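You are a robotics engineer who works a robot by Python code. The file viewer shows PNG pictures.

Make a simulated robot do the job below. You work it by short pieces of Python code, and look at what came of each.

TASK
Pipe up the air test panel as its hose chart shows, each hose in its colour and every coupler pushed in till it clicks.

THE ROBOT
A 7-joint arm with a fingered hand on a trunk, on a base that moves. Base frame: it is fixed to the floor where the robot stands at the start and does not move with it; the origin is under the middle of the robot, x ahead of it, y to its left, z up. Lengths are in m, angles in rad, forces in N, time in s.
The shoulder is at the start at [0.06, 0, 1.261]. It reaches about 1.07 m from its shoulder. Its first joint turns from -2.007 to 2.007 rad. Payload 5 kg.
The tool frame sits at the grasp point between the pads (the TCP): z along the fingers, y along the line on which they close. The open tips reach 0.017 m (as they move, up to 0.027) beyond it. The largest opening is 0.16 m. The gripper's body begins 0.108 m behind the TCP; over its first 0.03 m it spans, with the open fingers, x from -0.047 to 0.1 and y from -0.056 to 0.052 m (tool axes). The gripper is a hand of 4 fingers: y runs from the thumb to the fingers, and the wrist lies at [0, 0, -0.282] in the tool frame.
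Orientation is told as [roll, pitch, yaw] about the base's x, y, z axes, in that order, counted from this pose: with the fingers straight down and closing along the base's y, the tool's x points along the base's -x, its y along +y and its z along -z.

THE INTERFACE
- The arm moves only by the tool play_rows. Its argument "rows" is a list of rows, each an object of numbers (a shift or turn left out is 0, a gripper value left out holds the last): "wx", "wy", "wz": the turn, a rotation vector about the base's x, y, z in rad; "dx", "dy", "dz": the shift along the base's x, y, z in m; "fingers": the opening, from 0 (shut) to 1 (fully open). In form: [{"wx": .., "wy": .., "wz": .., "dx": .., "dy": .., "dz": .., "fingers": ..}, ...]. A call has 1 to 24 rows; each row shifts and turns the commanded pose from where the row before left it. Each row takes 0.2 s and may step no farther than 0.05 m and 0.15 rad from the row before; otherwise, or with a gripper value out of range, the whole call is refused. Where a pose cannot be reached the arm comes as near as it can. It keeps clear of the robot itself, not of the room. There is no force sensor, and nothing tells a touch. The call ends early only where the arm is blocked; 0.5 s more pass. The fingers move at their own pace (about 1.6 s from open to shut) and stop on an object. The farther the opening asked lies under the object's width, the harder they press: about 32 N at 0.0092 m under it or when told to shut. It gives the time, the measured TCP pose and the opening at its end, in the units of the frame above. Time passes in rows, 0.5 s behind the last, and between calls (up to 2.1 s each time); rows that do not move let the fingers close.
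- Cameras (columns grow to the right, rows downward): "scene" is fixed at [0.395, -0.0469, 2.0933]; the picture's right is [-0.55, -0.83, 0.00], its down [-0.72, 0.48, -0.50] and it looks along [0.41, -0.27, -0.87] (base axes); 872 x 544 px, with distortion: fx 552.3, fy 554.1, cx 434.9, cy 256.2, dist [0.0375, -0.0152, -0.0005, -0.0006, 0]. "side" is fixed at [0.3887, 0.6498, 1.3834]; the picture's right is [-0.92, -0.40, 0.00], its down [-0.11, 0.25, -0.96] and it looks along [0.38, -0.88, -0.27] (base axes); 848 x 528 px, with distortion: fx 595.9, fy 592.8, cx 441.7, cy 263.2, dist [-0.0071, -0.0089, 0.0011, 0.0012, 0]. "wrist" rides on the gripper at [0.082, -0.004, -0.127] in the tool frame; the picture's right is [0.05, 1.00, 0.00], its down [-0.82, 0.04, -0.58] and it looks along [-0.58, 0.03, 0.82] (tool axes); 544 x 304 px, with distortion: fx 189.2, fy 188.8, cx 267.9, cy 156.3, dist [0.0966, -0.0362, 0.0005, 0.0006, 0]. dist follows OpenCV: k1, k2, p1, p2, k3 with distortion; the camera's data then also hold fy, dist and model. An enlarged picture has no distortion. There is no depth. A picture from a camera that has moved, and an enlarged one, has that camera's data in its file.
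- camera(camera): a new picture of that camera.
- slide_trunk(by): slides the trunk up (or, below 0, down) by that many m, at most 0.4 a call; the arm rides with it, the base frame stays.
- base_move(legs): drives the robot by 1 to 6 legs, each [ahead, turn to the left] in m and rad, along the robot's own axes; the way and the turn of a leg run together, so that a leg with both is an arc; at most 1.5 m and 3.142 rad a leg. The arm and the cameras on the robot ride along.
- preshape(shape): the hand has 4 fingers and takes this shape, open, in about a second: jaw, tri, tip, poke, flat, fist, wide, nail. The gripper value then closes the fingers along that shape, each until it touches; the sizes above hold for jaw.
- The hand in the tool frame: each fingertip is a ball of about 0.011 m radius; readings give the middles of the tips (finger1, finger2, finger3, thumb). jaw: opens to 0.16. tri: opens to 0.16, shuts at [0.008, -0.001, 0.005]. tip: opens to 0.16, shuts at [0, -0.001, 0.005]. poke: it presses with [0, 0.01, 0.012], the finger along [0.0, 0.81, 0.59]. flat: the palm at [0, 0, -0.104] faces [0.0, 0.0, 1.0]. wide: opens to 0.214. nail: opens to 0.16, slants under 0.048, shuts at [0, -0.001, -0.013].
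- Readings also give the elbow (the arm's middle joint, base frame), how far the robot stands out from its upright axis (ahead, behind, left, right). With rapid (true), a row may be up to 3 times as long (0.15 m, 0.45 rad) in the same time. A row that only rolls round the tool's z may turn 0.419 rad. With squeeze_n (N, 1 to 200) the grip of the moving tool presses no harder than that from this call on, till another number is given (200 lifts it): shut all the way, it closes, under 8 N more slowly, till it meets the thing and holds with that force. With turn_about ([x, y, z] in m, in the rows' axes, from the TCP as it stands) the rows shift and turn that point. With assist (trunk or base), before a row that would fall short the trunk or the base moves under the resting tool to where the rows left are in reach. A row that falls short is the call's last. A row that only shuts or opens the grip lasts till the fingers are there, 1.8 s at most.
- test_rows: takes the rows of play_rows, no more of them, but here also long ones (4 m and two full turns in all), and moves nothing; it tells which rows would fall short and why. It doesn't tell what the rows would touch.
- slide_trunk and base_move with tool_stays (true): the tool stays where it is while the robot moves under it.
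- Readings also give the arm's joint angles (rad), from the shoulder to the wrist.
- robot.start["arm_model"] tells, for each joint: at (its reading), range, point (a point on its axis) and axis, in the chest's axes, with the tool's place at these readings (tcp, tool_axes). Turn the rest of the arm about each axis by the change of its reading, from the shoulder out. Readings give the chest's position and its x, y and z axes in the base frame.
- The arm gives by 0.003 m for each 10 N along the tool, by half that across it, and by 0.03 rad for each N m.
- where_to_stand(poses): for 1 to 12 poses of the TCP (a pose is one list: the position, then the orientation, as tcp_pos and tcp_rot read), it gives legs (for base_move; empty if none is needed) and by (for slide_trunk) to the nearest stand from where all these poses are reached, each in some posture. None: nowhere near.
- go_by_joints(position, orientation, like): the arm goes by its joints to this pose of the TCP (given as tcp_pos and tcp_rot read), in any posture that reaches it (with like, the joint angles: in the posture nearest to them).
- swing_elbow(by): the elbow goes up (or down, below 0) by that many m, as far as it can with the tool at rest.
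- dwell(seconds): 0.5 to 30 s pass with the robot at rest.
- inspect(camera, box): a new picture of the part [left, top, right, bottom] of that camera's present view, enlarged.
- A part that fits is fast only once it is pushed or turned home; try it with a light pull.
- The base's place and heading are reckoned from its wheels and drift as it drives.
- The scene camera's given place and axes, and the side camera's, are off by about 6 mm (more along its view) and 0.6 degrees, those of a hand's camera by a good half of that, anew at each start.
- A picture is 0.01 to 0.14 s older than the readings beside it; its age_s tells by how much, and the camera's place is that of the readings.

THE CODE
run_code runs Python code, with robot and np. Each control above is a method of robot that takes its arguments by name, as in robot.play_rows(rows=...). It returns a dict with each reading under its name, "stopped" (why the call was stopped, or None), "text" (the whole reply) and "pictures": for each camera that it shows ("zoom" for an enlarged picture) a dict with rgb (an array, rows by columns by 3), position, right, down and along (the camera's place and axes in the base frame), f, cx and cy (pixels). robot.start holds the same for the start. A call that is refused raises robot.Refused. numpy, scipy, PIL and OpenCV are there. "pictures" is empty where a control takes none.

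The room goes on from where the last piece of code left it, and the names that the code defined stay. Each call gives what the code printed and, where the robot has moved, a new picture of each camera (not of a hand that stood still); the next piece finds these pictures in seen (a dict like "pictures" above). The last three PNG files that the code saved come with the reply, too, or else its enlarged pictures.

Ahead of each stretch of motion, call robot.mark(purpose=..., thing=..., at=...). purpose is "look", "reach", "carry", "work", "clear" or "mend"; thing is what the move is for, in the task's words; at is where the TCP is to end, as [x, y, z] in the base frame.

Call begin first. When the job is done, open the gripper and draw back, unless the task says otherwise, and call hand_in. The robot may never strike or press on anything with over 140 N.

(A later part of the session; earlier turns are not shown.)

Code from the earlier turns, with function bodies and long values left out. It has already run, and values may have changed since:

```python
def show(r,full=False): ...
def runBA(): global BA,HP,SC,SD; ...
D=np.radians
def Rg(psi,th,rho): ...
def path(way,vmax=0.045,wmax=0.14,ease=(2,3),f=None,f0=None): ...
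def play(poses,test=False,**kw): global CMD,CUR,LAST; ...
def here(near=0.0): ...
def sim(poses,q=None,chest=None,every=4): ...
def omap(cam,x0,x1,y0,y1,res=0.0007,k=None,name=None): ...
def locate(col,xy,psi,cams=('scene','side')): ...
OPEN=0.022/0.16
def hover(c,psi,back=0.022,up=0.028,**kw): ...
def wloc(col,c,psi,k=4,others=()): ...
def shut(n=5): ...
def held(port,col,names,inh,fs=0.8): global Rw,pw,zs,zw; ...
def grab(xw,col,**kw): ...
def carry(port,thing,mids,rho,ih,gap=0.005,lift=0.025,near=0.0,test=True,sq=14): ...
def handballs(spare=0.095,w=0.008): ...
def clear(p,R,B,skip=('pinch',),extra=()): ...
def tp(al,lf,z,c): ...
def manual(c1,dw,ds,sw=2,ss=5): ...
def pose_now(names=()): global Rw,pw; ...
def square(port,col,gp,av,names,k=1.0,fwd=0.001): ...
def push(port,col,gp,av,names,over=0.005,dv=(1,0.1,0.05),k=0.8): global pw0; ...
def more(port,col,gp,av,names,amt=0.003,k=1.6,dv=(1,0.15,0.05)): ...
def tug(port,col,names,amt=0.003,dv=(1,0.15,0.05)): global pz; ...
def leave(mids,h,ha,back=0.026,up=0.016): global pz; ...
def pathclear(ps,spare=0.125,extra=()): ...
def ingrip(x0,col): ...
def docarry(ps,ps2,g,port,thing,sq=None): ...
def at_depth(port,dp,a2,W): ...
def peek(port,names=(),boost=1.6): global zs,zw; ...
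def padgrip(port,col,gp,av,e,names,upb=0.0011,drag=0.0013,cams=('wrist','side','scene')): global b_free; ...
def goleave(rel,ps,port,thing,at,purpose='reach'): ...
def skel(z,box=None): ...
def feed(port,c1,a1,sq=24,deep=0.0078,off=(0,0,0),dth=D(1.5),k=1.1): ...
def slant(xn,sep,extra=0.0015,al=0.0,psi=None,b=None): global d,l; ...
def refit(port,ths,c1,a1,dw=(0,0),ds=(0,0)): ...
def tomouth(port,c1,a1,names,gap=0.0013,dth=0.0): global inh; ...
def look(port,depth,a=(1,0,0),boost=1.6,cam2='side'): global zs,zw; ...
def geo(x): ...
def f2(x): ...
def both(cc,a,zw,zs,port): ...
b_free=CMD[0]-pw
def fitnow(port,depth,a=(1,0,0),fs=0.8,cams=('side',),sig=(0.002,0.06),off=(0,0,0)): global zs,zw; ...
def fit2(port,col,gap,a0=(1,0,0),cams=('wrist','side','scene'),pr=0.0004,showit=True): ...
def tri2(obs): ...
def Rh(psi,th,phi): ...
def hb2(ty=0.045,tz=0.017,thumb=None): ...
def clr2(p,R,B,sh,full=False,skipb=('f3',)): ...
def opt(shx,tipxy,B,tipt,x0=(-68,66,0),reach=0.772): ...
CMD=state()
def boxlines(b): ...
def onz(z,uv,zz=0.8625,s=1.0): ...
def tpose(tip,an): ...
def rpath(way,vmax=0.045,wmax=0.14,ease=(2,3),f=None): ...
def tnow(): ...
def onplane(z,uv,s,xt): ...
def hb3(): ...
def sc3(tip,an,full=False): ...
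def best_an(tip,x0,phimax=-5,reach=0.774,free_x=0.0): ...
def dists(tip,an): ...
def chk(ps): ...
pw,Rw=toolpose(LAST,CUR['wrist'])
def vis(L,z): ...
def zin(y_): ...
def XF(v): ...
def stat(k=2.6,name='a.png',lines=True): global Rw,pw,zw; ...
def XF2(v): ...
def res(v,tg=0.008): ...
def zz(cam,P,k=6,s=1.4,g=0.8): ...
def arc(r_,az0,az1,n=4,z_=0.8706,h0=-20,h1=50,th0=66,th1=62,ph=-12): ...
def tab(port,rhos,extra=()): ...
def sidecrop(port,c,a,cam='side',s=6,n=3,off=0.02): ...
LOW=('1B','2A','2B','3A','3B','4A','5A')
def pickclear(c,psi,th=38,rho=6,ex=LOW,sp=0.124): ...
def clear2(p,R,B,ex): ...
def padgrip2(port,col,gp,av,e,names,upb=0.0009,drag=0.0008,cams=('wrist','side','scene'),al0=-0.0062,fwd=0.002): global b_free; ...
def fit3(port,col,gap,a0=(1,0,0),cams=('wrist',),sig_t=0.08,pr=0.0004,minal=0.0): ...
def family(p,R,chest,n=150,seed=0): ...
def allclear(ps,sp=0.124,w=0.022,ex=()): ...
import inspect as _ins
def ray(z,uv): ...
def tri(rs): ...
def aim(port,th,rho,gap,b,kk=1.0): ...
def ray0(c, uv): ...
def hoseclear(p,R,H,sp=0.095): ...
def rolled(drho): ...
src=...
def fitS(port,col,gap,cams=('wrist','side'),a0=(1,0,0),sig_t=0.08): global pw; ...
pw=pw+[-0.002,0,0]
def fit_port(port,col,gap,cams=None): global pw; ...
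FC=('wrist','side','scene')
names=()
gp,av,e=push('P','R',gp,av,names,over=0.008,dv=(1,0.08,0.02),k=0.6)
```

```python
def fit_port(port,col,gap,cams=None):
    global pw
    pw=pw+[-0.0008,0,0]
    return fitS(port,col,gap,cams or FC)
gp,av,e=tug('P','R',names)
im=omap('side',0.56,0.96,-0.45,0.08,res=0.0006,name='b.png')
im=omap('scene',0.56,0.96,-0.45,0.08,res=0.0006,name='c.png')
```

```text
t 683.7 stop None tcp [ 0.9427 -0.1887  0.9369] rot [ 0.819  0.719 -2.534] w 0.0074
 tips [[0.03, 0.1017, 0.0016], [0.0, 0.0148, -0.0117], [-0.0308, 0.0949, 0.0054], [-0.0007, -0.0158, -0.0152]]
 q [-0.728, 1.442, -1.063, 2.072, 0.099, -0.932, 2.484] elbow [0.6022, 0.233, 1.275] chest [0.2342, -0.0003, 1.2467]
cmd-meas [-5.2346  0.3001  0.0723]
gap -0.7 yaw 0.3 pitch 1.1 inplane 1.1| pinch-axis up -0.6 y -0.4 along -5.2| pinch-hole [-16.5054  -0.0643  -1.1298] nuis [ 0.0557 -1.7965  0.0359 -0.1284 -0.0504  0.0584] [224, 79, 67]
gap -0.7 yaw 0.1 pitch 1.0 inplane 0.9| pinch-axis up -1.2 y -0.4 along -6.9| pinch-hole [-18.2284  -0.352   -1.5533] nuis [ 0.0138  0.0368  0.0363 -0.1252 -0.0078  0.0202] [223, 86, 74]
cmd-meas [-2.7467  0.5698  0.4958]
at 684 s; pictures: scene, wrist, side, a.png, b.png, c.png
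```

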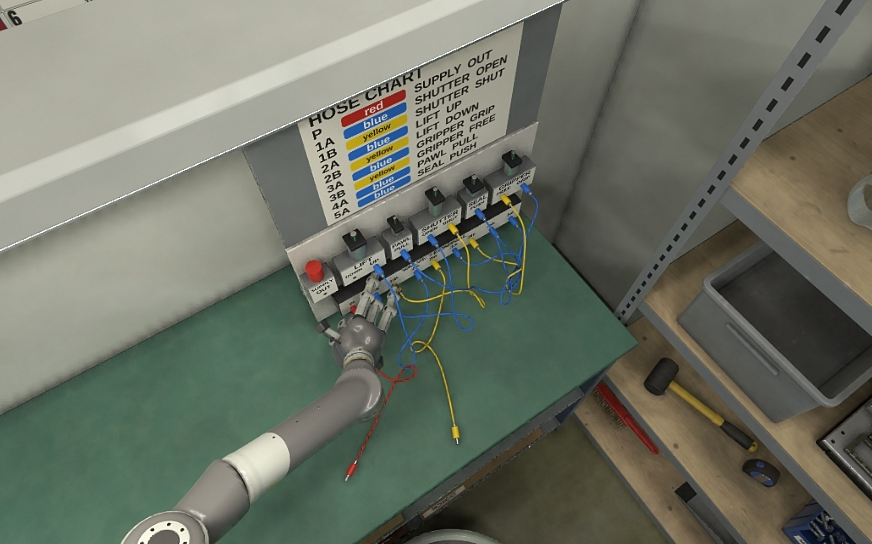

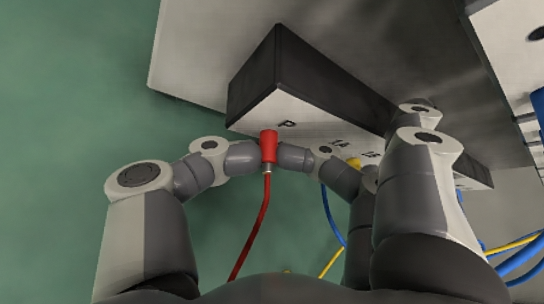

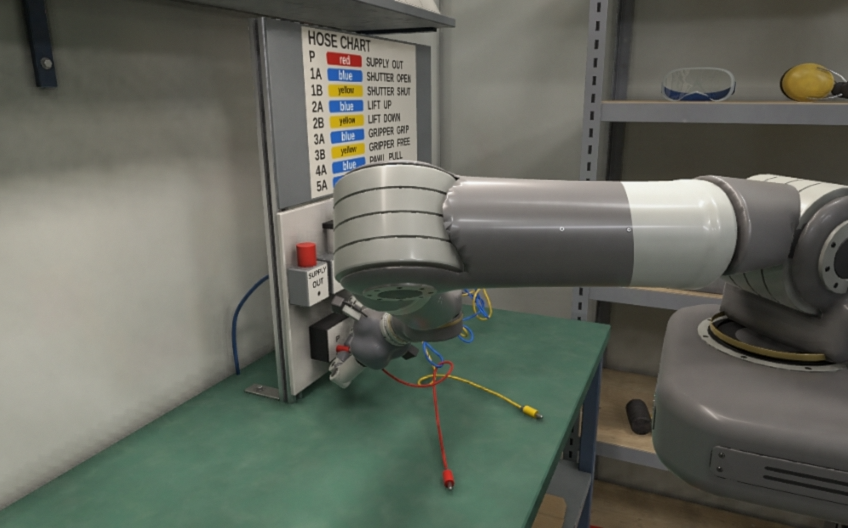

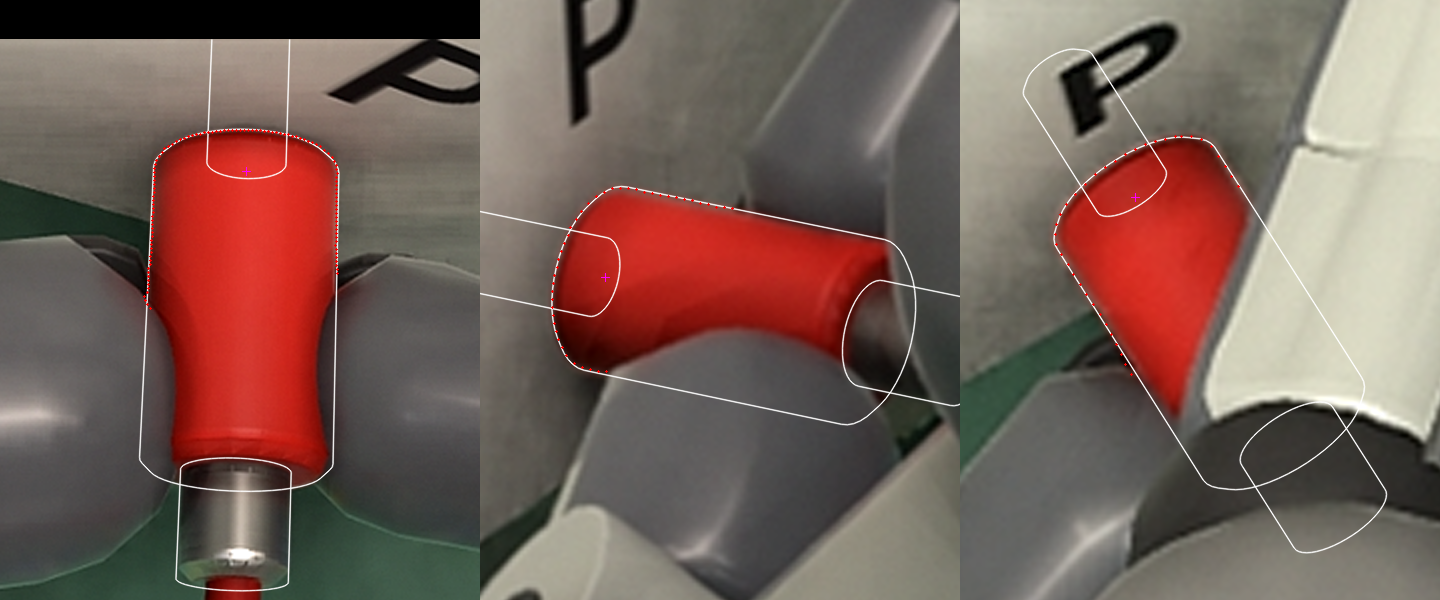

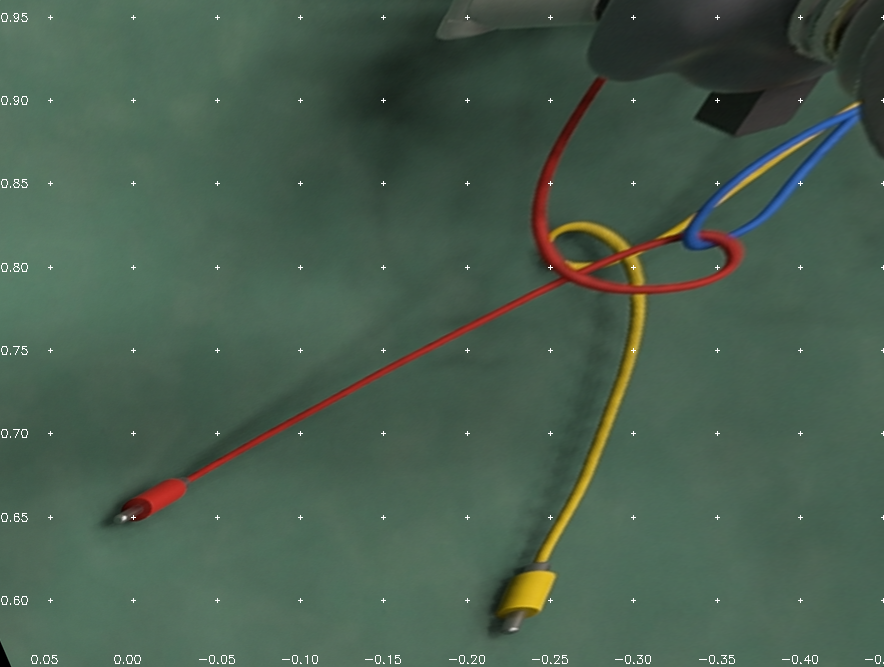

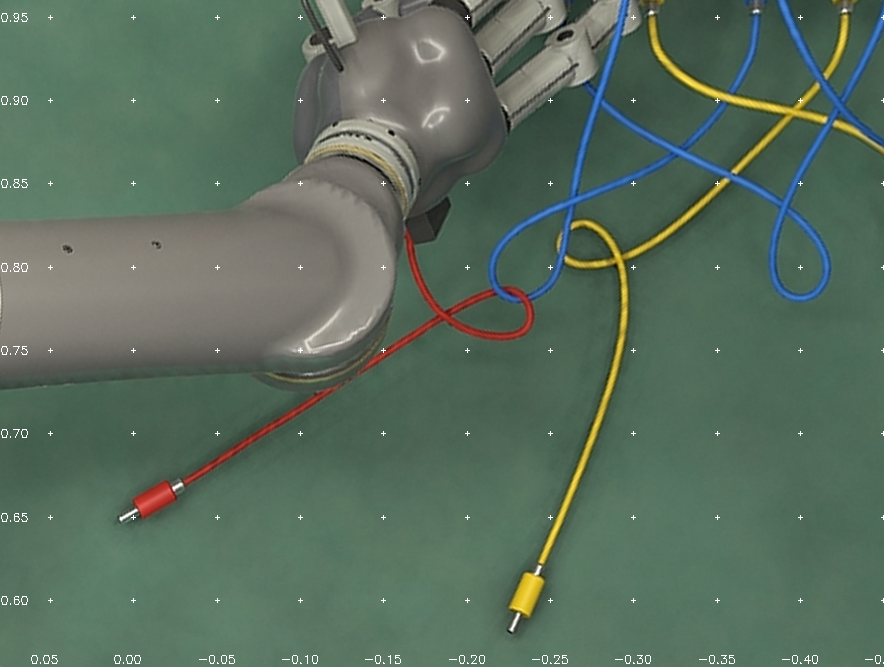

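```python
xY=locate('Y',(0.603,-0.235),D(158))
def tab2(port,rhos,ex):
    for rho in rhos:
        o=[]
        for th in (29,33):
            for sp,dx in ((0.095,0),(0.124,-0.001)):
                R=Rg(0,D(th),D(rho));p=HP[port]+[-0.019+dx,0,0]-R@np.array([-0.001,-0.0015,0.002])
                c=clear(p,R,handballs(sp),extra=ex);c2_=clear2(p,R,handballs(sp,0.008 if sp<0.1 else 0.02),ex[:1])
                o.append('%3d %s/%s (%d)'%(round(c[0]*1000),c[1],c[2],round(c2_[0]*1000)))
        for sp in (0.095,0.124):
            R=Rg(0,D(52),D(rho));p=HP[port]+[-0.018,0,0]-R@np.array([0,-0.001,-0.0138])
            c=clear(p,R,handballs(sp),extra=ex);c2_=clear2(p,R,handballs(sp,0.008 if sp<0.1 else 0.02),ex[:1])
            o.append('%3d %s/%s (%d)'%(round(c[0]*1000),c[1],c[2],round(c2_[0]*1000)))
        print(rho,' | '.join(o))
tab2('DOWN',(25,30,33,36,39,42,46,50,55,60,70,80,85,90,95),('UP','PULL','P'))
```

```text
coupler [ 0.603  -0.2358  0.8674] 156.34480834673457 0.0002807033375797176 [192, 219]
25  -7 f1/lift (27) |  -5 f1/cpcap (24) |  -6 f1/lift (27) |  -3 f1/cpcap (24) |  -8 f1/lift (10) |  -7 f1/cpcap (9)
30   0 f1/lift (29) |   3 f1/cpcap (26) |   1 f1/lift (29) |   5 f1/cpcap (26) |  -1 f1/lift (13) |  -1 f1/cpcap (12)
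33   1 f1/clcap (30) |   7 f1/clcap (28) |   3 f1/clcap (30) |  11 f1/clcap (27) |   3 f1/lift (15) |   5 f1/cpcap (15)
36  -1 f1/clcap (32) |   5 f1/clcap (29) |   1 f1/clcap (31) |   9 f1/clcap (29) |   6 f1/lift (17) |  11 f1/cpcap (17)
39  -2 f1/clcap (33) |   3 f1/clcap (30) |  -1 f1/clcap (32) |   6 f1/clcap (30) |   4 f1/cl (19) |  12 f1/clcap (18)
42  -4 f1/clcap (34) |   2 f1/clcap (32) |  -3 f1/clcap (33) |   5 f1/clcap (31) |   0 f1/cl (21) |   9 f1/clcap (19)
46  -6 f1/cl (35) |   0 f1/clcap (33) |  -5 f1/clcap (35) |   3 f1/clcap (33) |  -4 f1/cl (23) |   4 f1/clcap (20)
50  -9 f1/cl (37) |   1 f1/clcap (35) |  -8 f1/cl (36) |   4 f1/clcap (35) |  -7 f1/cl (24) |   1 f1/clcap (22)
55 -12 f1/cl (38) |   4 f1/clcap (37) | -10 f1/clcap (38) |   6 f1/clcap (37) | -11 f1/cl (25) |   3 f1/clcap (23)
60 -13 f1/cl (40) |   6 f1/clcap (39) | -13 f1/cl (39) |   8 f1/clcap (39) | -15 f1/cl (26) |   4 f1/clcap (25)
70 -16 f1/cl (43) |   7 f1/clrod (43) | -14 f1/cl (42) |   9 f1/clrod (43) | -20 f1/cl (29) |   4 f1/clrod (29)
80  -7 f1/clcap (46) |  19 f1/clcap (47) |  -5 f1/clcap (45) |  20 f1/clcap (46) |  -8 f1/clcap (32) |  15 f1/clcap (33)
85   2 f1/clcap (47) |  18 f1/knob (48) |   3 f1/clcap (46) |  22 f1/knob (48) |   1 f1/clcap (33) |  20 f1/clcap (35)
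90   7 f1/knob (48) |  14 f1/knob (50) |  10 f1/knob (48) |  18 f1/knob (49) |   9 f1/clcap (34) |  27 f1/knob (36)
95   3 f1/knob (47) |  11 f1/knob (49) |   6 f1/knob (47) |  14 f1/knob (48) |  12 f1/knob (33) |  21 f1/knob (35)
at 684 s; pictures: a.png
```

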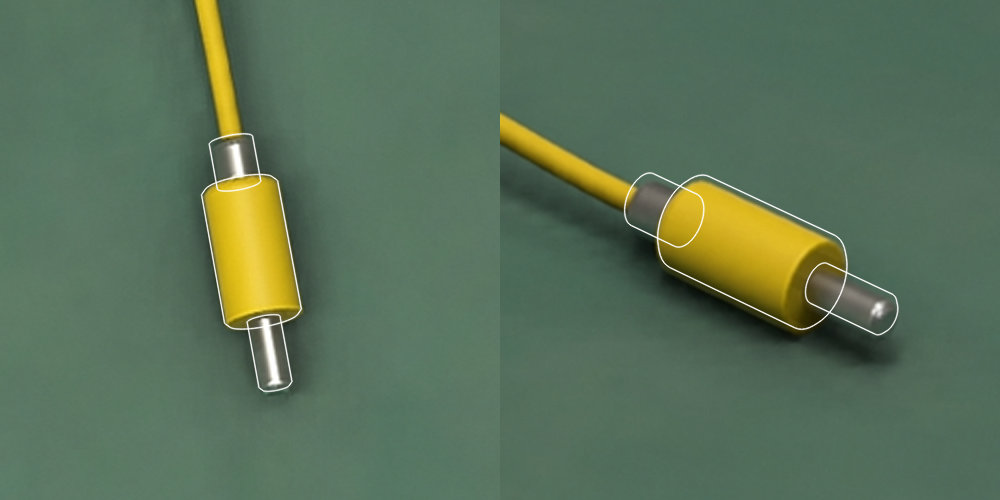

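```python
psiY=D(156.5)
h,ha=hover(xY[:3],psiY,back=0.016,up=0.026,lat=0.002,th=D(40),rho=D(6.5))
# present UP hose and red loop, by triangulation of earlier views
HL=np.array([[0.9127,-0.257,1.062],[0.889,-0.259,1.053],[0.873,-0.26,1.035],[0.83,-0.255,0.99],[0.79,-0.245,0.95],[0.765,-0.225,0.915],[0.745,-0.225,0.925],[0.745,-0.19,0.915],[0.80,-0.165,0.915],[0.87,-0.178,0.935]])
HLd=np.vstack([np.linspace(HL[i],HL[i+1],10) for i in range(len(HL)-1)])
rel,ps=leave([([0.885,-0.115,0.975],[4,46,30]),([0.785,-0.085,1.02],[45,33,18]),([0.665,-0.17,1.0],[110,30,10]),([0.622,-0.235,0.94],[150,36,7])],h,ha,back=0.018,up=0.014)
q=sim(ps,every=3)
ac=allclear(ps,ex=('UP','PULL','1A')+LOW);print(len(ps),ac)
print([round(clear2(p,R,handballs(0.124,0.022),('P',))[0]*1000) for p,R,f in ps[:8]])
print([hoseclear(p,R,HLd,0.124) for p,R,f in ps])
r=play(rel+ps,test=True)
```

```text
0 [-0.75  1.42 -1.07  2.12  0.11 -0.96  2.48] 0.0 elbow [0.6  0.24 1.28] wrist [ 0.71 -0.09  1.09]
3 [-0.91  1.12 -1.13  2.35 -0.24 -0.93  2.5 ] 0.0001 elbow [0.54 0.26 1.4 ] wrist [ 0.66 -0.04  1.17]
6 [-0.77  0.92 -1.24  2.41 -0.69 -1.26  2.45] 0.0 elbow [0.55 0.19 1.47] wrist [ 0.63 -0.11  1.23]
9 [-0.56  0.9  -1.25  2.33 -0.94 -1.59  2.29] 0.0 elbow [0.58 0.13 1.48] wrist [ 0.62 -0.19  1.25]
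12 [-0.34  0.98 -1.23  2.17 -1.13 -1.85  2.09] 0.0 elbow [0.62 0.08 1.45] wrist [ 0.64 -0.26  1.25]
15 [-0.22  1.1  -1.23  1.99 -1.26 -2.01  1.85] 0.0 elbow [0.64 0.04 1.41] wrist [ 0.67 -0.31  1.24]
18 [-0.17  1.25 -1.23  1.83 -1.36 -2.09  1.57] 0.0 elbow [0.67 0.03 1.36] wrist [ 0.71 -0.34  1.22]
21 [-0.16  1.44 -1.23  1.66 -1.43 -2.08  1.31] 0.0 elbow [0.68 0.02 1.28] wrist [ 0.76 -0.34  1.15]
23 [-0.14  1.52 -1.2   1.58 -1.44 -2.07  1.29] 0.0 elbow [0.68 0.02 1.25] wrist [ 0.78 -0.34  1.11]
24 [(1, 'UP'), (-6, 'UP'), (26, 'UP'), (46, 'lift'), (51, 'lift'), (54, 'lift'), (56, 'sup'), (61, 'sup'), (68, 'sup'), (75, 'sup'), (85, 'sup'), (97, 'sup'), (108, 'UP'), (118, 'UP'), (129, 'sup'), (130, 'bench'), (126, 'bench'), (119, 'bench'), (110, 'bench'), (98, 'bench'), (81, 'bench'), (60, 'bench'), (37, 'bench'), (26, 'bench')]
[6, 20, 57, 93, 112, 115, 117, 116]
[(-3, 'f3'), (-8, 'f3'), (7, 'nail3'), (28, 'f3'), (38, 'f3'), (46, 'f3'), (52, 'nail3'), (59, 'nail3'), (65, 'f3'), (69, 'f3'), (72, 'f3'), (75, 'f3'), (78, 'f3'), (80, 'f3'), (82, 'f3'), (85, 'f3'), (87, 'f3'), (80, 'f3'), (73, 'f3'), (64, 'f3'), (52, 'f3'), (40, 'f3'), (27, 'f3'), (21, 'f3')]
every row is in reach
fingertips at the last pose, as now bent (base frame): [[0.637, -0.143, 0.924], [0.631, -0.235, 0.905], [0.676, -0.163, 0.883], [0.621, -0.264, 0.904]]
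at 684 s; pictures: scene, wrist, side
```

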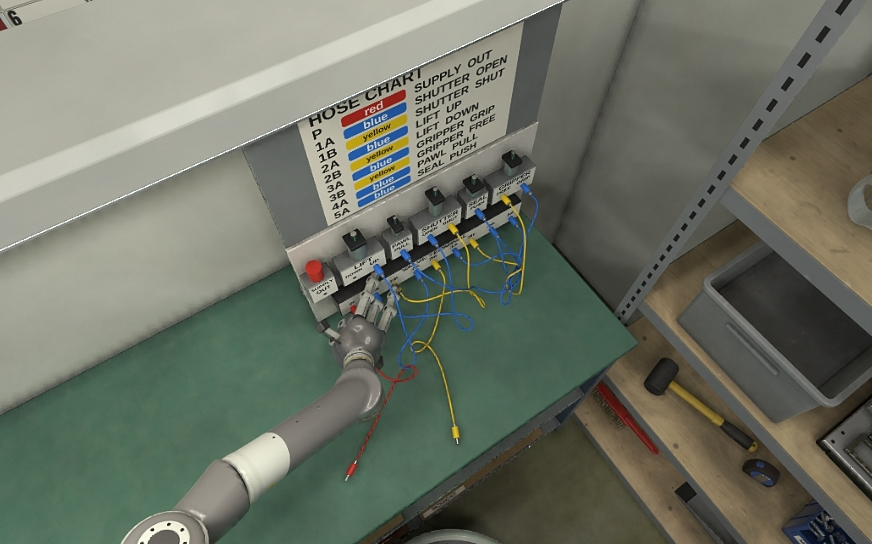

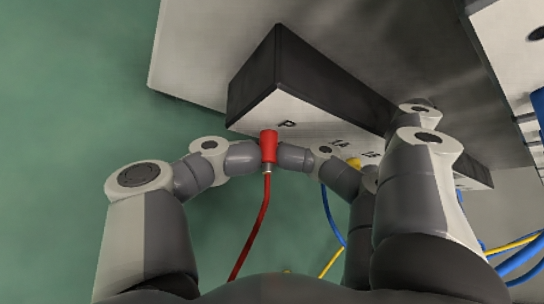

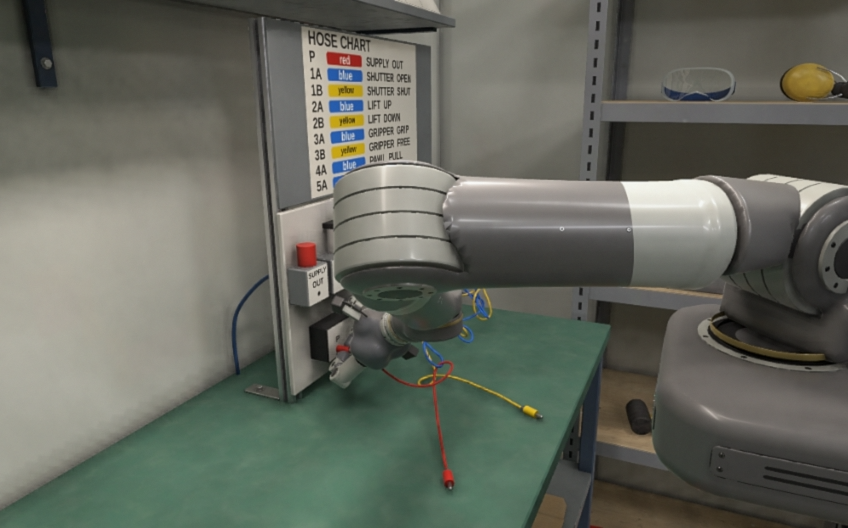

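```python
pz=pw+np.clip(b_free,-0.001,0.001)*np.array([0.3,1,0.3]);a0=here()[1];u=np.cross(CMD[1][:,1],[1,0,0])
best=[]
for drho in (4,6,8):
  for back,up,lf in ((0.012,0.014,0.0),(0.016,0.014,0.004),(0.014,0.018,0.006)):
    way=[(pz,a0),(pz+[-back,lf,0]+up*u,a0-[0,0,D(drho)])]+[(np.array(p,float),D(np.array(a,float))) for p,a in [([0.895,-0.115,0.972],[3,47,24]),([0.79,-0.075,1.02],[45,33,16]),([0.665,-0.17,1.0],[110,30,10]),([0.622,-0.235,0.94],[150,36,7])]]+[(h,ha)]
    ps=path(way,f=OPEN,ease=(3,3),wmax=0.147,vmax=0.048);fine=path(way[:3],vmax=0.004,wmax=0.02,ease=(0,0))
    print(drho,back,up,lf,min(allclear(fine,ex=('UP','PULL','1A')+LOW)),min(round(clear2(p,R,handballs(0.124,0.022),('P',))[0]*1000) for p,R,f in fine),min(hoseclear(p,R,HLd,0.124) for p,R,f in fine))
```

```text
4 0.012 0.014 0.0 (-1, 'UP') 4 (-5, 'f3')
4 0.016 0.014 0.004 (1, 'UP') 3 (-4, 'f3')
4 0.014 0.018 0.006 (-1, 'UP') 3 (-1, 'f3')
6 0.012 0.014 0.0 (0, 'UP') 4 (-4, 'f3')
6 0.016 0.014 0.004 (3, 'UP') 3 (-4, 'f3')
6 0.014 0.018 0.006 (1, 'UP') 3 (-1, 'f3')
8 0.012 0.014 0.0 (1, 'UP') 4 (-4, 'f3')
8 0.016 0.014 0.004 (4, 'UP') 3 (-3, 'f3')
8 0.014 0.018 0.006 (2, 'UP') 3 (-1, 'f3')
at 684 s; pictures: none, as the robot has not moved
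```

```python
way=[(pz,a0),(pz+[-0.016,0.004,0]+0.014*u,a0-[0,0,D(8)])]+[(np.array(p,float),D(np.array(a,float))) for p,a in [([0.895,-0.115,0.972],[3,47,23]),([0.79,-0.075,1.02],[45,33,16]),([0.665,-0.17,1.0],[110,30,10]),([0.622,-0.235,0.94],[150,36,7])]]+[(h,ha)]
ps=path(way,f=OPEN,ease=(3,3),wmax=0.147,vmax=0.048);rel=[(pz,CMD[1],OPEN)]
ac=allclear(ps,ex=('UP','PULL','1A')+LOW);print(len(ps),ac);q=sim(ps,every=6)
r=play(rel+ps,test=True)
if min(c[0] for c in ac)>2 and 'every row' in r['text']:
    goleave(rel,ps,'P','yellow hose coupler (2B) for DOWN',xY[:3]); xw,z=wloc('Y',xY[:3],psiY,3.5)
```

```text
25 [(8, 'lift'), (8, 'UP'), (6, 'UP'), (19, 'UP'), (38, 'lift'), (42, 'lift'), (45, 'sup'), (49, 'sup'), (54, 'sup'), (62, 'sup'), (71, 'sup'), (81, 'sup'), (94, 'sup'), (108, 'sup'), (118, 'sup'), (129, 'sup'), (130, 'bench'), (126, 'bench'), (119, 'bench'), (110, 'bench'), (98, 'bench'), (81, 'bench'), (60, 'bench'), (37, 'bench'), (26, 'bench')]
0 [-0.71  1.42 -1.05  2.08  0.08 -0.97  2.5 ] 0.0 elbow [0.61 0.23 1.29] wrist [ 0.72 -0.1   1.09]
6 [-0.8   0.93 -1.19  2.37 -0.64 -1.15  2.55] 0.0 elbow [0.54 0.2  1.47] wrist [ 0.65 -0.09  1.22]
12 [-0.42  0.94 -1.23  2.23 -1.09 -1.76  2.18] 0.0 elbow [0.6  0.1  1.46] wrist [ 0.64 -0.24  1.25]
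18 [-0.18  1.18 -1.22  1.88 -1.35 -2.06  1.66] 0.0 elbow [0.66 0.03 1.38] wrist [ 0.7  -0.33  1.23]
24 [-0.14  1.51 -1.19  1.58 -1.46 -2.05  1.29] 0.0 elbow [0.68 0.02 1.25] wrist [ 0.78 -0.34  1.11]
every row is in reach
fingertips at the last pose, as now bent (base frame): [[0.636, -0.144, 0.924], [0.631, -0.236, 0.905], [0.676, -0.163, 0.883], [0.62, -0.264, 0.904]]
t 690.3 stop None tcp [ 0.618  -0.2459  0.8954] rot [ 0.152  0.697 -0.312] w 0.0227
 tips [[0.0297, 0.1232, -0.013], [-0.0001, 0.022, -0.0122], [-0.0299, 0.1231, -0.0144], [0.0, -0.0243, -0.0149]]
 q [-0.131, 1.536, -1.194, 1.567, -1.435, -2.073, 1.295] elbow [0.6818, 0.0154, 1.2561] chest [0.2333, -0.0009, 1.2533]
cmd-meas [ 0.7044  1.5528 -0.2899] [156.45    40.1964   6.6515]
coupler [ 0.6033 -0.2353  0.8674] 155.64768736029035 0.00019633366758203163 [243]
at 690 s; pictures: scene, wrist, side, a.png
```

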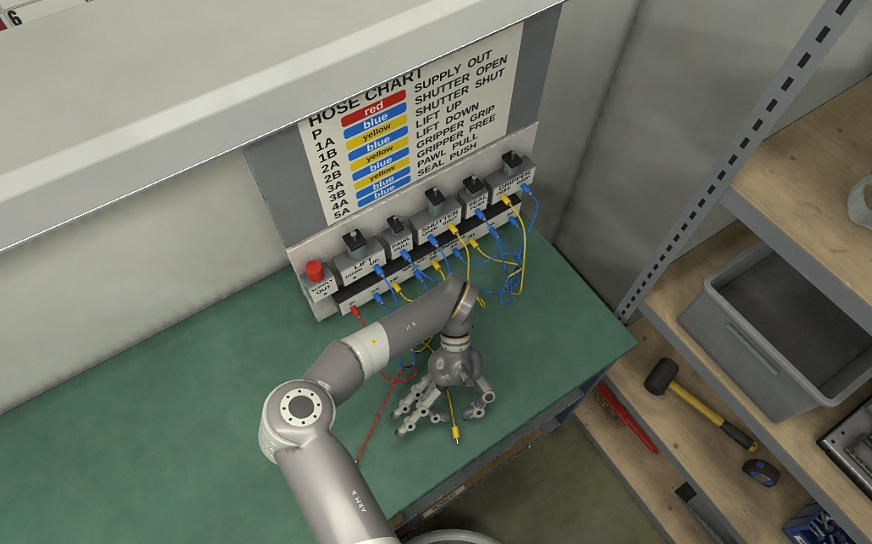

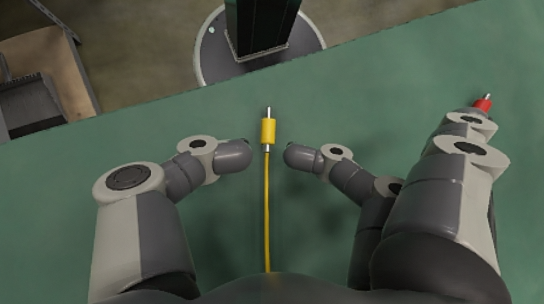

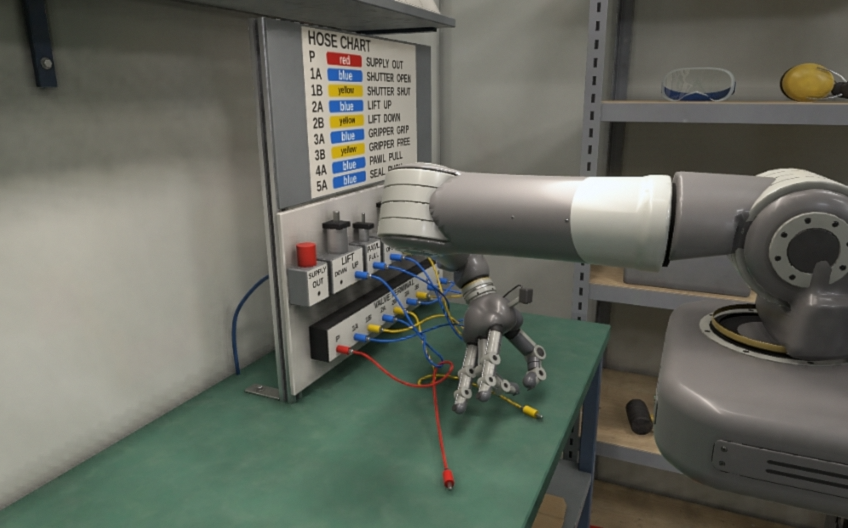

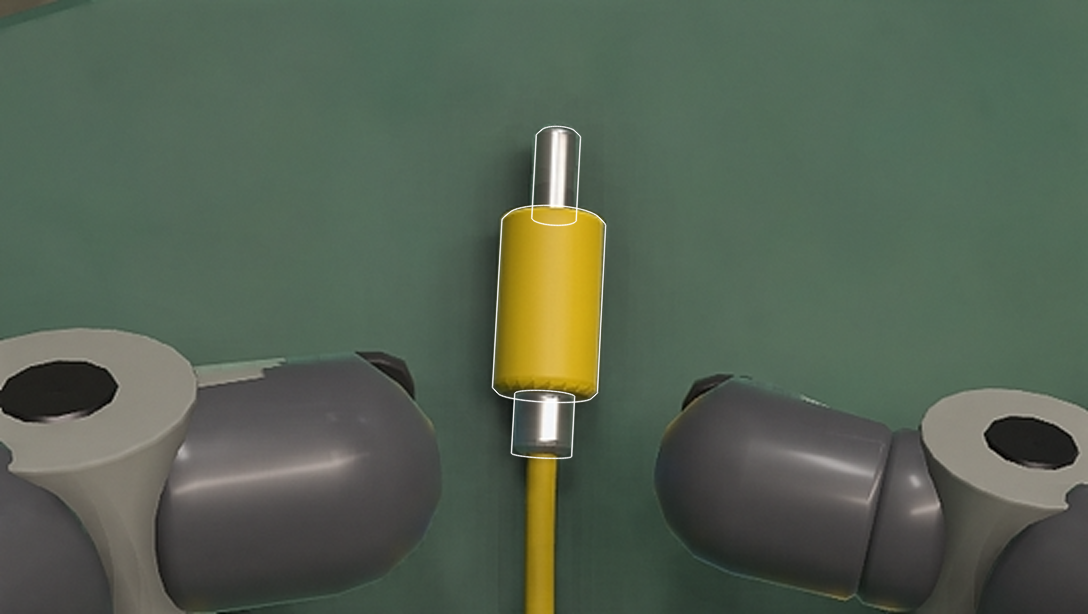

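```python
xw,inh,perp,ax=grab(xw,'Y',lat=0.0012,back0=0.008,back=-0.0003,h=0.0058,th=D(40),rho=D(6.5))
if -0.003<perp<-0.0002:
    shut(6); inh=ingrip(xw,'Y'); print(inh)
```

```text
q end [-0.1601  1.5806 -1.1719  1.6162 -1.4065 -2.0185  1.253 ] 1.2678813743192768e-05
t 691.7 stop None tcp [ 0.6034 -0.2342  0.866 ] rot [ 0.15   0.689 -0.332] w 0.0227
 tips [[0.0297, 0.1232, -0.013], [-0.0001, 0.022, -0.0122], [-0.0299, 0.1231, -0.0144], [0.0, -0.0243, -0.0149]]
 q [-0.15, 1.574, -1.168, 1.616, -1.414, -2.012, 1.248] elbow [0.6812, 0.0227, 1.2317] chest [0.2336, -0.001, 1.2533]
coupler [ 0.6041 -0.2344  0.8674] 157.02260690340128 0.0002164638903192352 [324]
in hand mm [ 0.4259  0.3534 -1.0106] [ 0.77   -0.0273  0.6374] tcp z 0.866317214232853 cmd-meas [-0.0434  0.6941  0.1929] [155.4506  39.8003   6.6165]
below TCP mm -1.0496637330849068 ahead mm -0.32581873778585846
width 0.0055 t 693.4
in hand [ 0.1311 -2.359  -0.4239] [0.7691 0.     0.6391]
(array([-0.0004, -0.0024,  0.0008]), array([0.8118, 0.012 , 0.5839]))
at 693 s; pictures: scene, wrist, side, a.png
```

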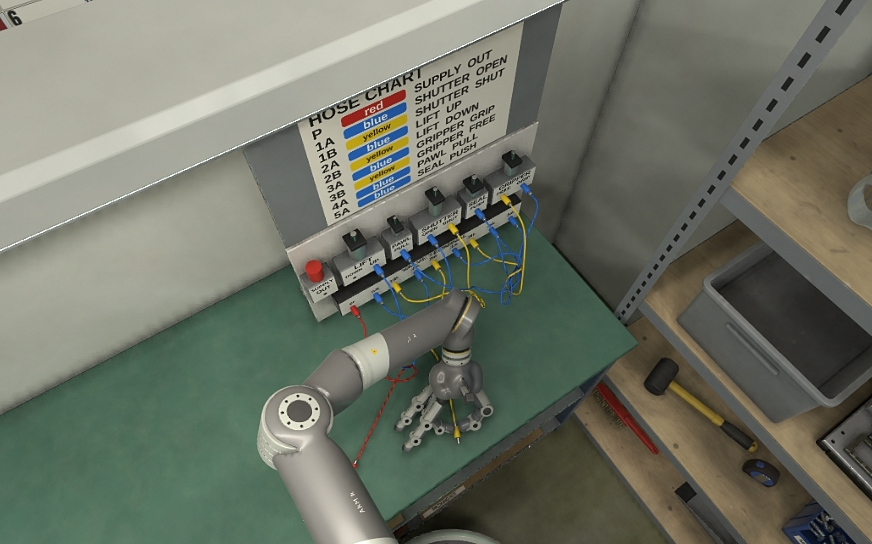

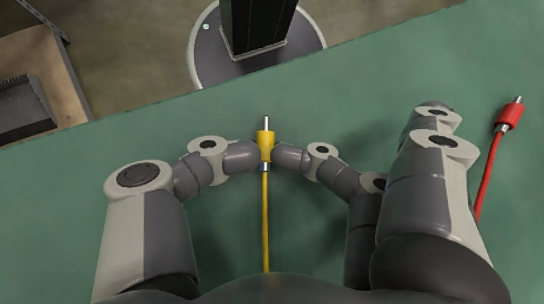

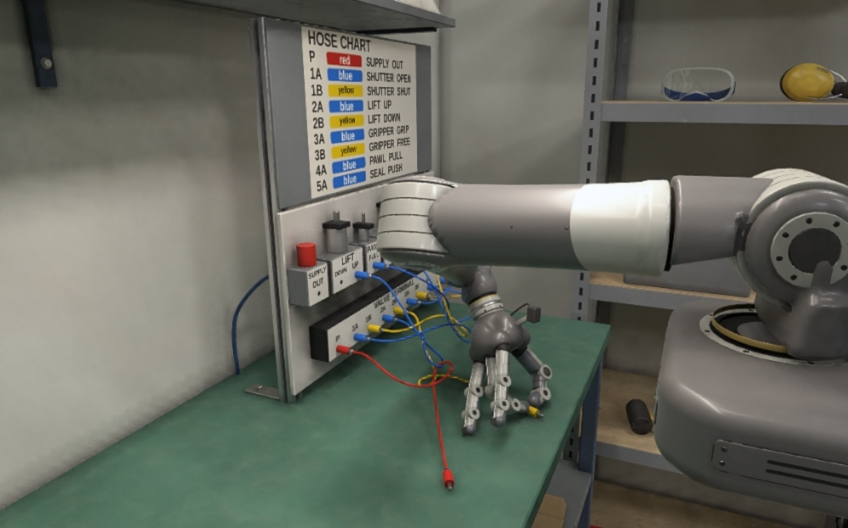

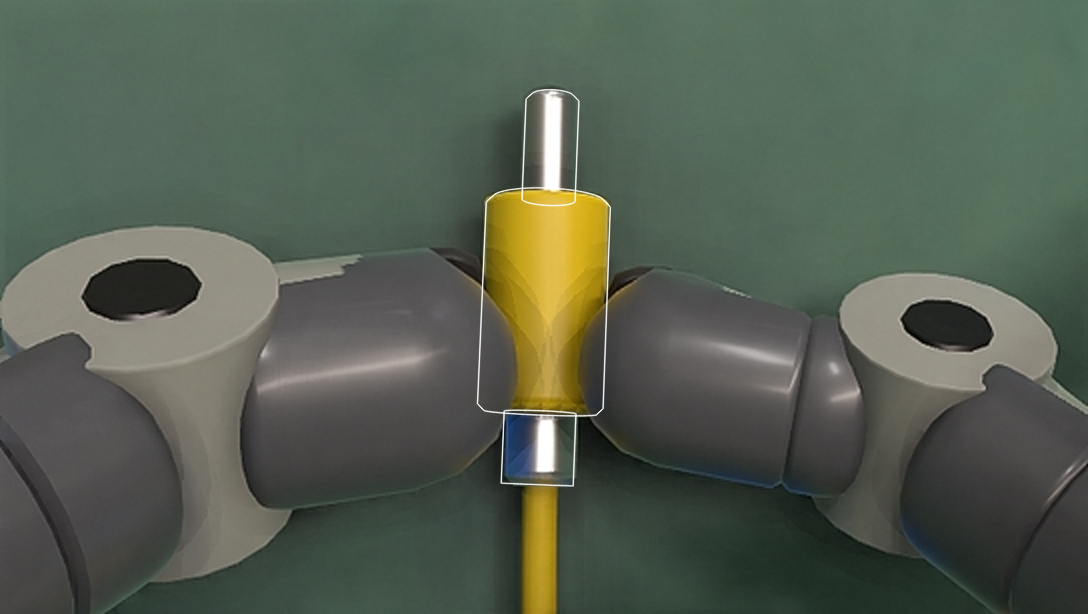

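```python
mids=[([0.622,-0.238,0.945],[150,36,7]),([0.675,-0.225,1.03],[100,30,10]),([0.775,-0.205,1.07],[35,33,24])]
ps,ps2,g=carry('DOWN','',mids,D(33.5),inh,near=2.7)
q=sim(ps+ps2)
ac=allclear(ps+ps2,sp=0.097,w=0.008,ex=('UP','PULL','P','1A')+LOW);print(ac)
hc=[hoseclear(p,R,HLd) for p,R,f in ps+ps2];print(hc)
r=play(ps+ps2,test=True)
if min(c[0] for c in ac[2:])>3 and min(c[0] for c in hc)>8 and 'every row' in r['text']:
    robot.mark(purpose='carry',thing='yellow hose coupler to port DOWN',at=g.tolist())
    play(ps[:5]); play(ps[5:],squeeze_n=9); r=play(ps2); show(r)
    names=['DOWN','OUT']
    c1,a1=held('DOWN','Y',names,inh); sidecrop('DOWN',c1,a1)
```

```text
22 5
0 [-0.16  1.56 -1.18  1.62 -1.42 -2.03  1.26] 0.0001 elbow [0.68 0.02 1.24] wrist [ 0.76 -0.33  1.09]
4 [-0.11  1.29 -1.23  1.72 -1.39 -2.12  1.53] 0.0 elbow [0.67 0.   1.35] wrist [ 0.73 -0.36  1.22]
8 [-0.08  1.09 -1.22  1.87 -1.28 -2.06  1.93] 0.0 elbow [ 0.64 -0.01  1.42] wrist [ 0.66 -0.37  1.27]
12 [-0.18  0.93 -1.26  2.1  -1.12 -1.87  2.21] 0.0 elbow [0.61 0.02 1.47] wrist [ 0.61 -0.33  1.29]
16 [-0.5   0.89 -1.37  2.35 -0.85 -1.47  2.37] 0.0 elbow [0.58 0.11 1.49] wrist [ 0.59 -0.23  1.29]
20 [-0.85  1.09 -1.36  2.24 -0.77 -0.76  2.77] 0.0 elbow [0.55 0.23 1.43] wrist [ 0.69 -0.1   1.26]
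24 [-0.82  1.11 -1.3   2.09 -0.93 -0.58  2.92] 0.0 elbow [0.56 0.23 1.42] wrist [ 0.75 -0.08  1.26]
26 [-0.8   1.11 -1.29  2.06 -0.95 -0.57  2.94] 0.0 elbow [0.56 0.23 1.42] wrist [ 0.75 -0.08  1.26]
[(-4, 'bench'), (18, 'bench'), (51, 'bench'), (86, 'bench'), (105, 'bench'), (120, 'bench'), (133, 'bench'), (144, 'bench'), (136, 'UP'), (123, 'UP'), (113, 'UP'), (107, 'UP'), (102, 'UP'), (94, 'UP'), (88, 'UP'), (84, 'UP'), (79, 'UP'), (73, 'UP'), (67, 'UP'), (61, 'lift'), (44, 'lift'), (36, 'lift'), (25, 'lift'), (16, 'lift'), (11, 'lift'), (9, 'lift'), (8, 'lift')]
[(30, 'f3'), (35, 'f3'), (45, 'f3'), (47, 'f3'), (52, 'f3'), (60, 'f3'), (66, 'f3'), (62, 'f3'), (58, 'f3'), (55, 'f3'), (54, 'nail3'), (57, 'f3'), (61, 'f3'), (65, 'f3'), (70, 'f3'), (71, 'f1'), (69, 'f1'), (66, 'f1'), (64, 'f1'), (63, 'f1'), (51, 'pinch'), (44, 'pinch'), (41, 'pinch'), (38, 'pinch'), (36, 'pinch'), (35, 'pinch'), (35, 'pinch')]
every row is in reach
fingertips at the last pose, as now bent (base frame): [[0.943, -0.287, 1.142], [0.912, -0.212, 1.081], [0.891, -0.311, 1.122], [0.911, -0.187, 1.066]]
t 700.3 stop None tcp [ 0.9189 -0.2075  1.0665] rot [ 0.689  0.506 -2.752] w 0.0037
 tips [[0.03, 0.1041, 0.0003], [0.0006, 0.0121, -0.0114], [-0.0299, 0.1048, -0.0007], [-0.0007, -0.0173, -0.0126]]
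 q [-0.71, 0.892, -1.119, 2.066, -0.871, -0.351, 2.59] elbow [0.5524, 0.1773, 1.4777] chest [0.2349, 0.0006, 1.2471]
DOWN [-5.  -6.3] | OUT [-4.5 -8.2] | 
tip-hole mm [-5.4492  1.0749  2.5906] axis [0.986  0.1065 0.1284] in hand [-0.6571 -2.3876  1.9858] [ 0.8954 -0.0097  0.4452] cmd-meas [ 1.1027  0.8623 -0.4872] pnp 0.9
at 700 s; pictures: scene, wrist, side, a.png, b.png
```

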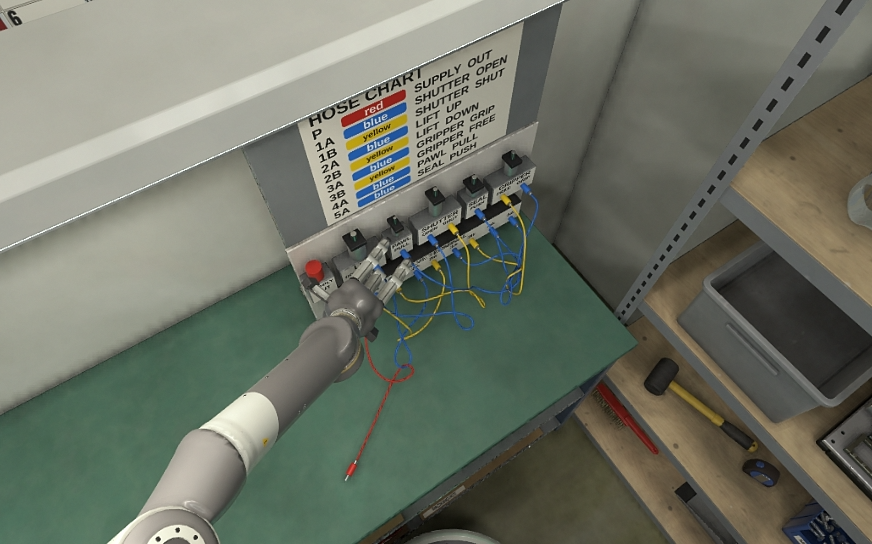

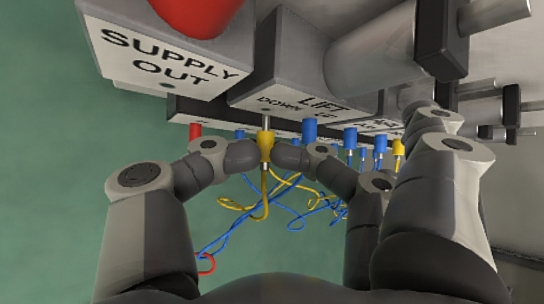

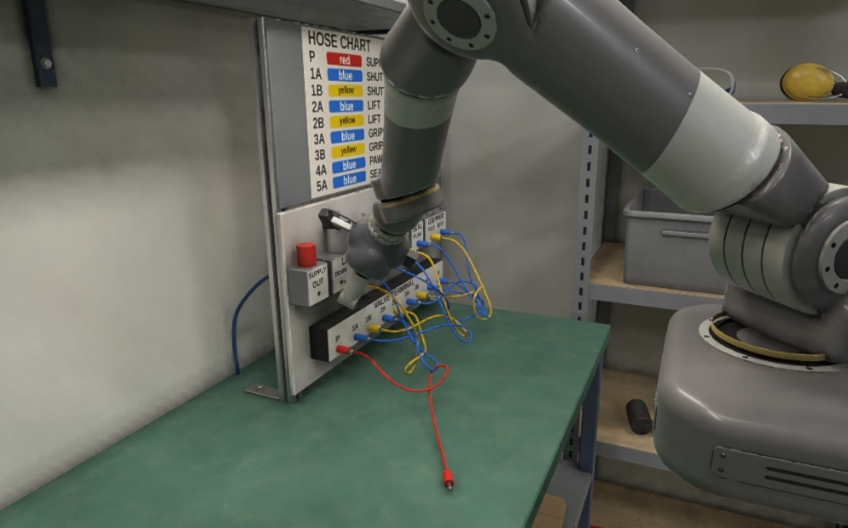

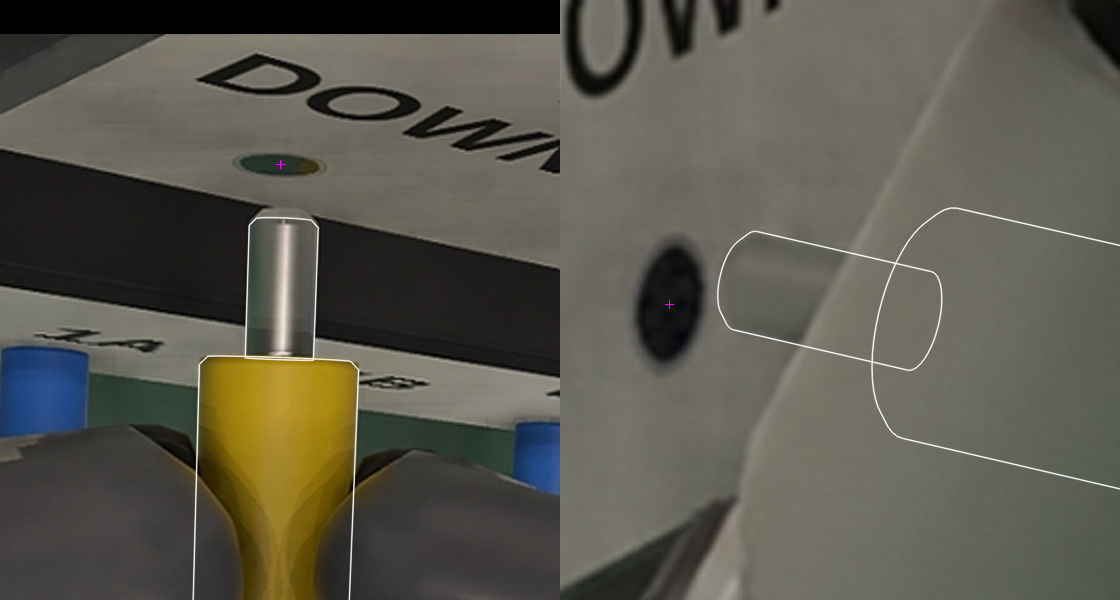

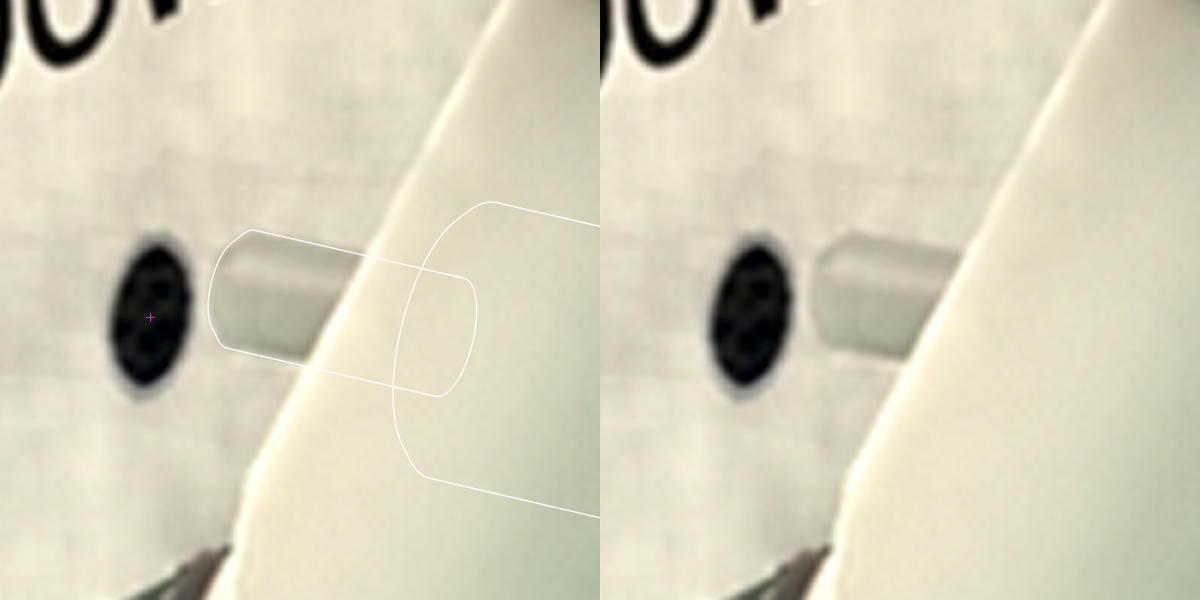

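```python
tip=c1+a1*0.024
th=D(28.7);av=Rw@np.array([np.cos(th),-0.01,np.sin(th)]);av/=np.linalg.norm(av);print(av)
c2=tip-av*0.024
c1,a1=tomouth('DOWN',c2,av,names,gap=0.0018,dth=D(-1.8)); sidecrop('DOWN',c1,a1)
```

```text
[0.9918 0.0851 0.0957]
clear (np.float64(0.010106373233519287), 'f1', 'clcap')
t 701.2 stop None tcp [ 0.9224 -0.2079  1.0617] rot [ 0.676  0.479 -2.773] w 0.0037
 tips [[0.03, 0.1041, 0.0003], [0.0006, 0.0121, -0.0114], [-0.0299, 0.1048, -0.0007], [-0.0007, -0.0173, -0.0126]]
 q [-0.641, 0.817, -1.011, 2.032, -0.946, -0.216, 2.534] elbow [0.5526, 0.1495, 1.4987] chest [0.2337, -0.0005, 1.2478]
[ 0.8245 33.4693 33.4973]
DOWN [-5.2 -4.7] | OUT [-1.8 -7.1] | 
cmd-meas [1.3498 0.5887 0.5259]
tip-hole mm [-2.0443  0.1486 -1.3041] axis [0.9953 0.0706 0.0657]
at 701 s; pictures: scene, wrist, side, a.png, b.png
```

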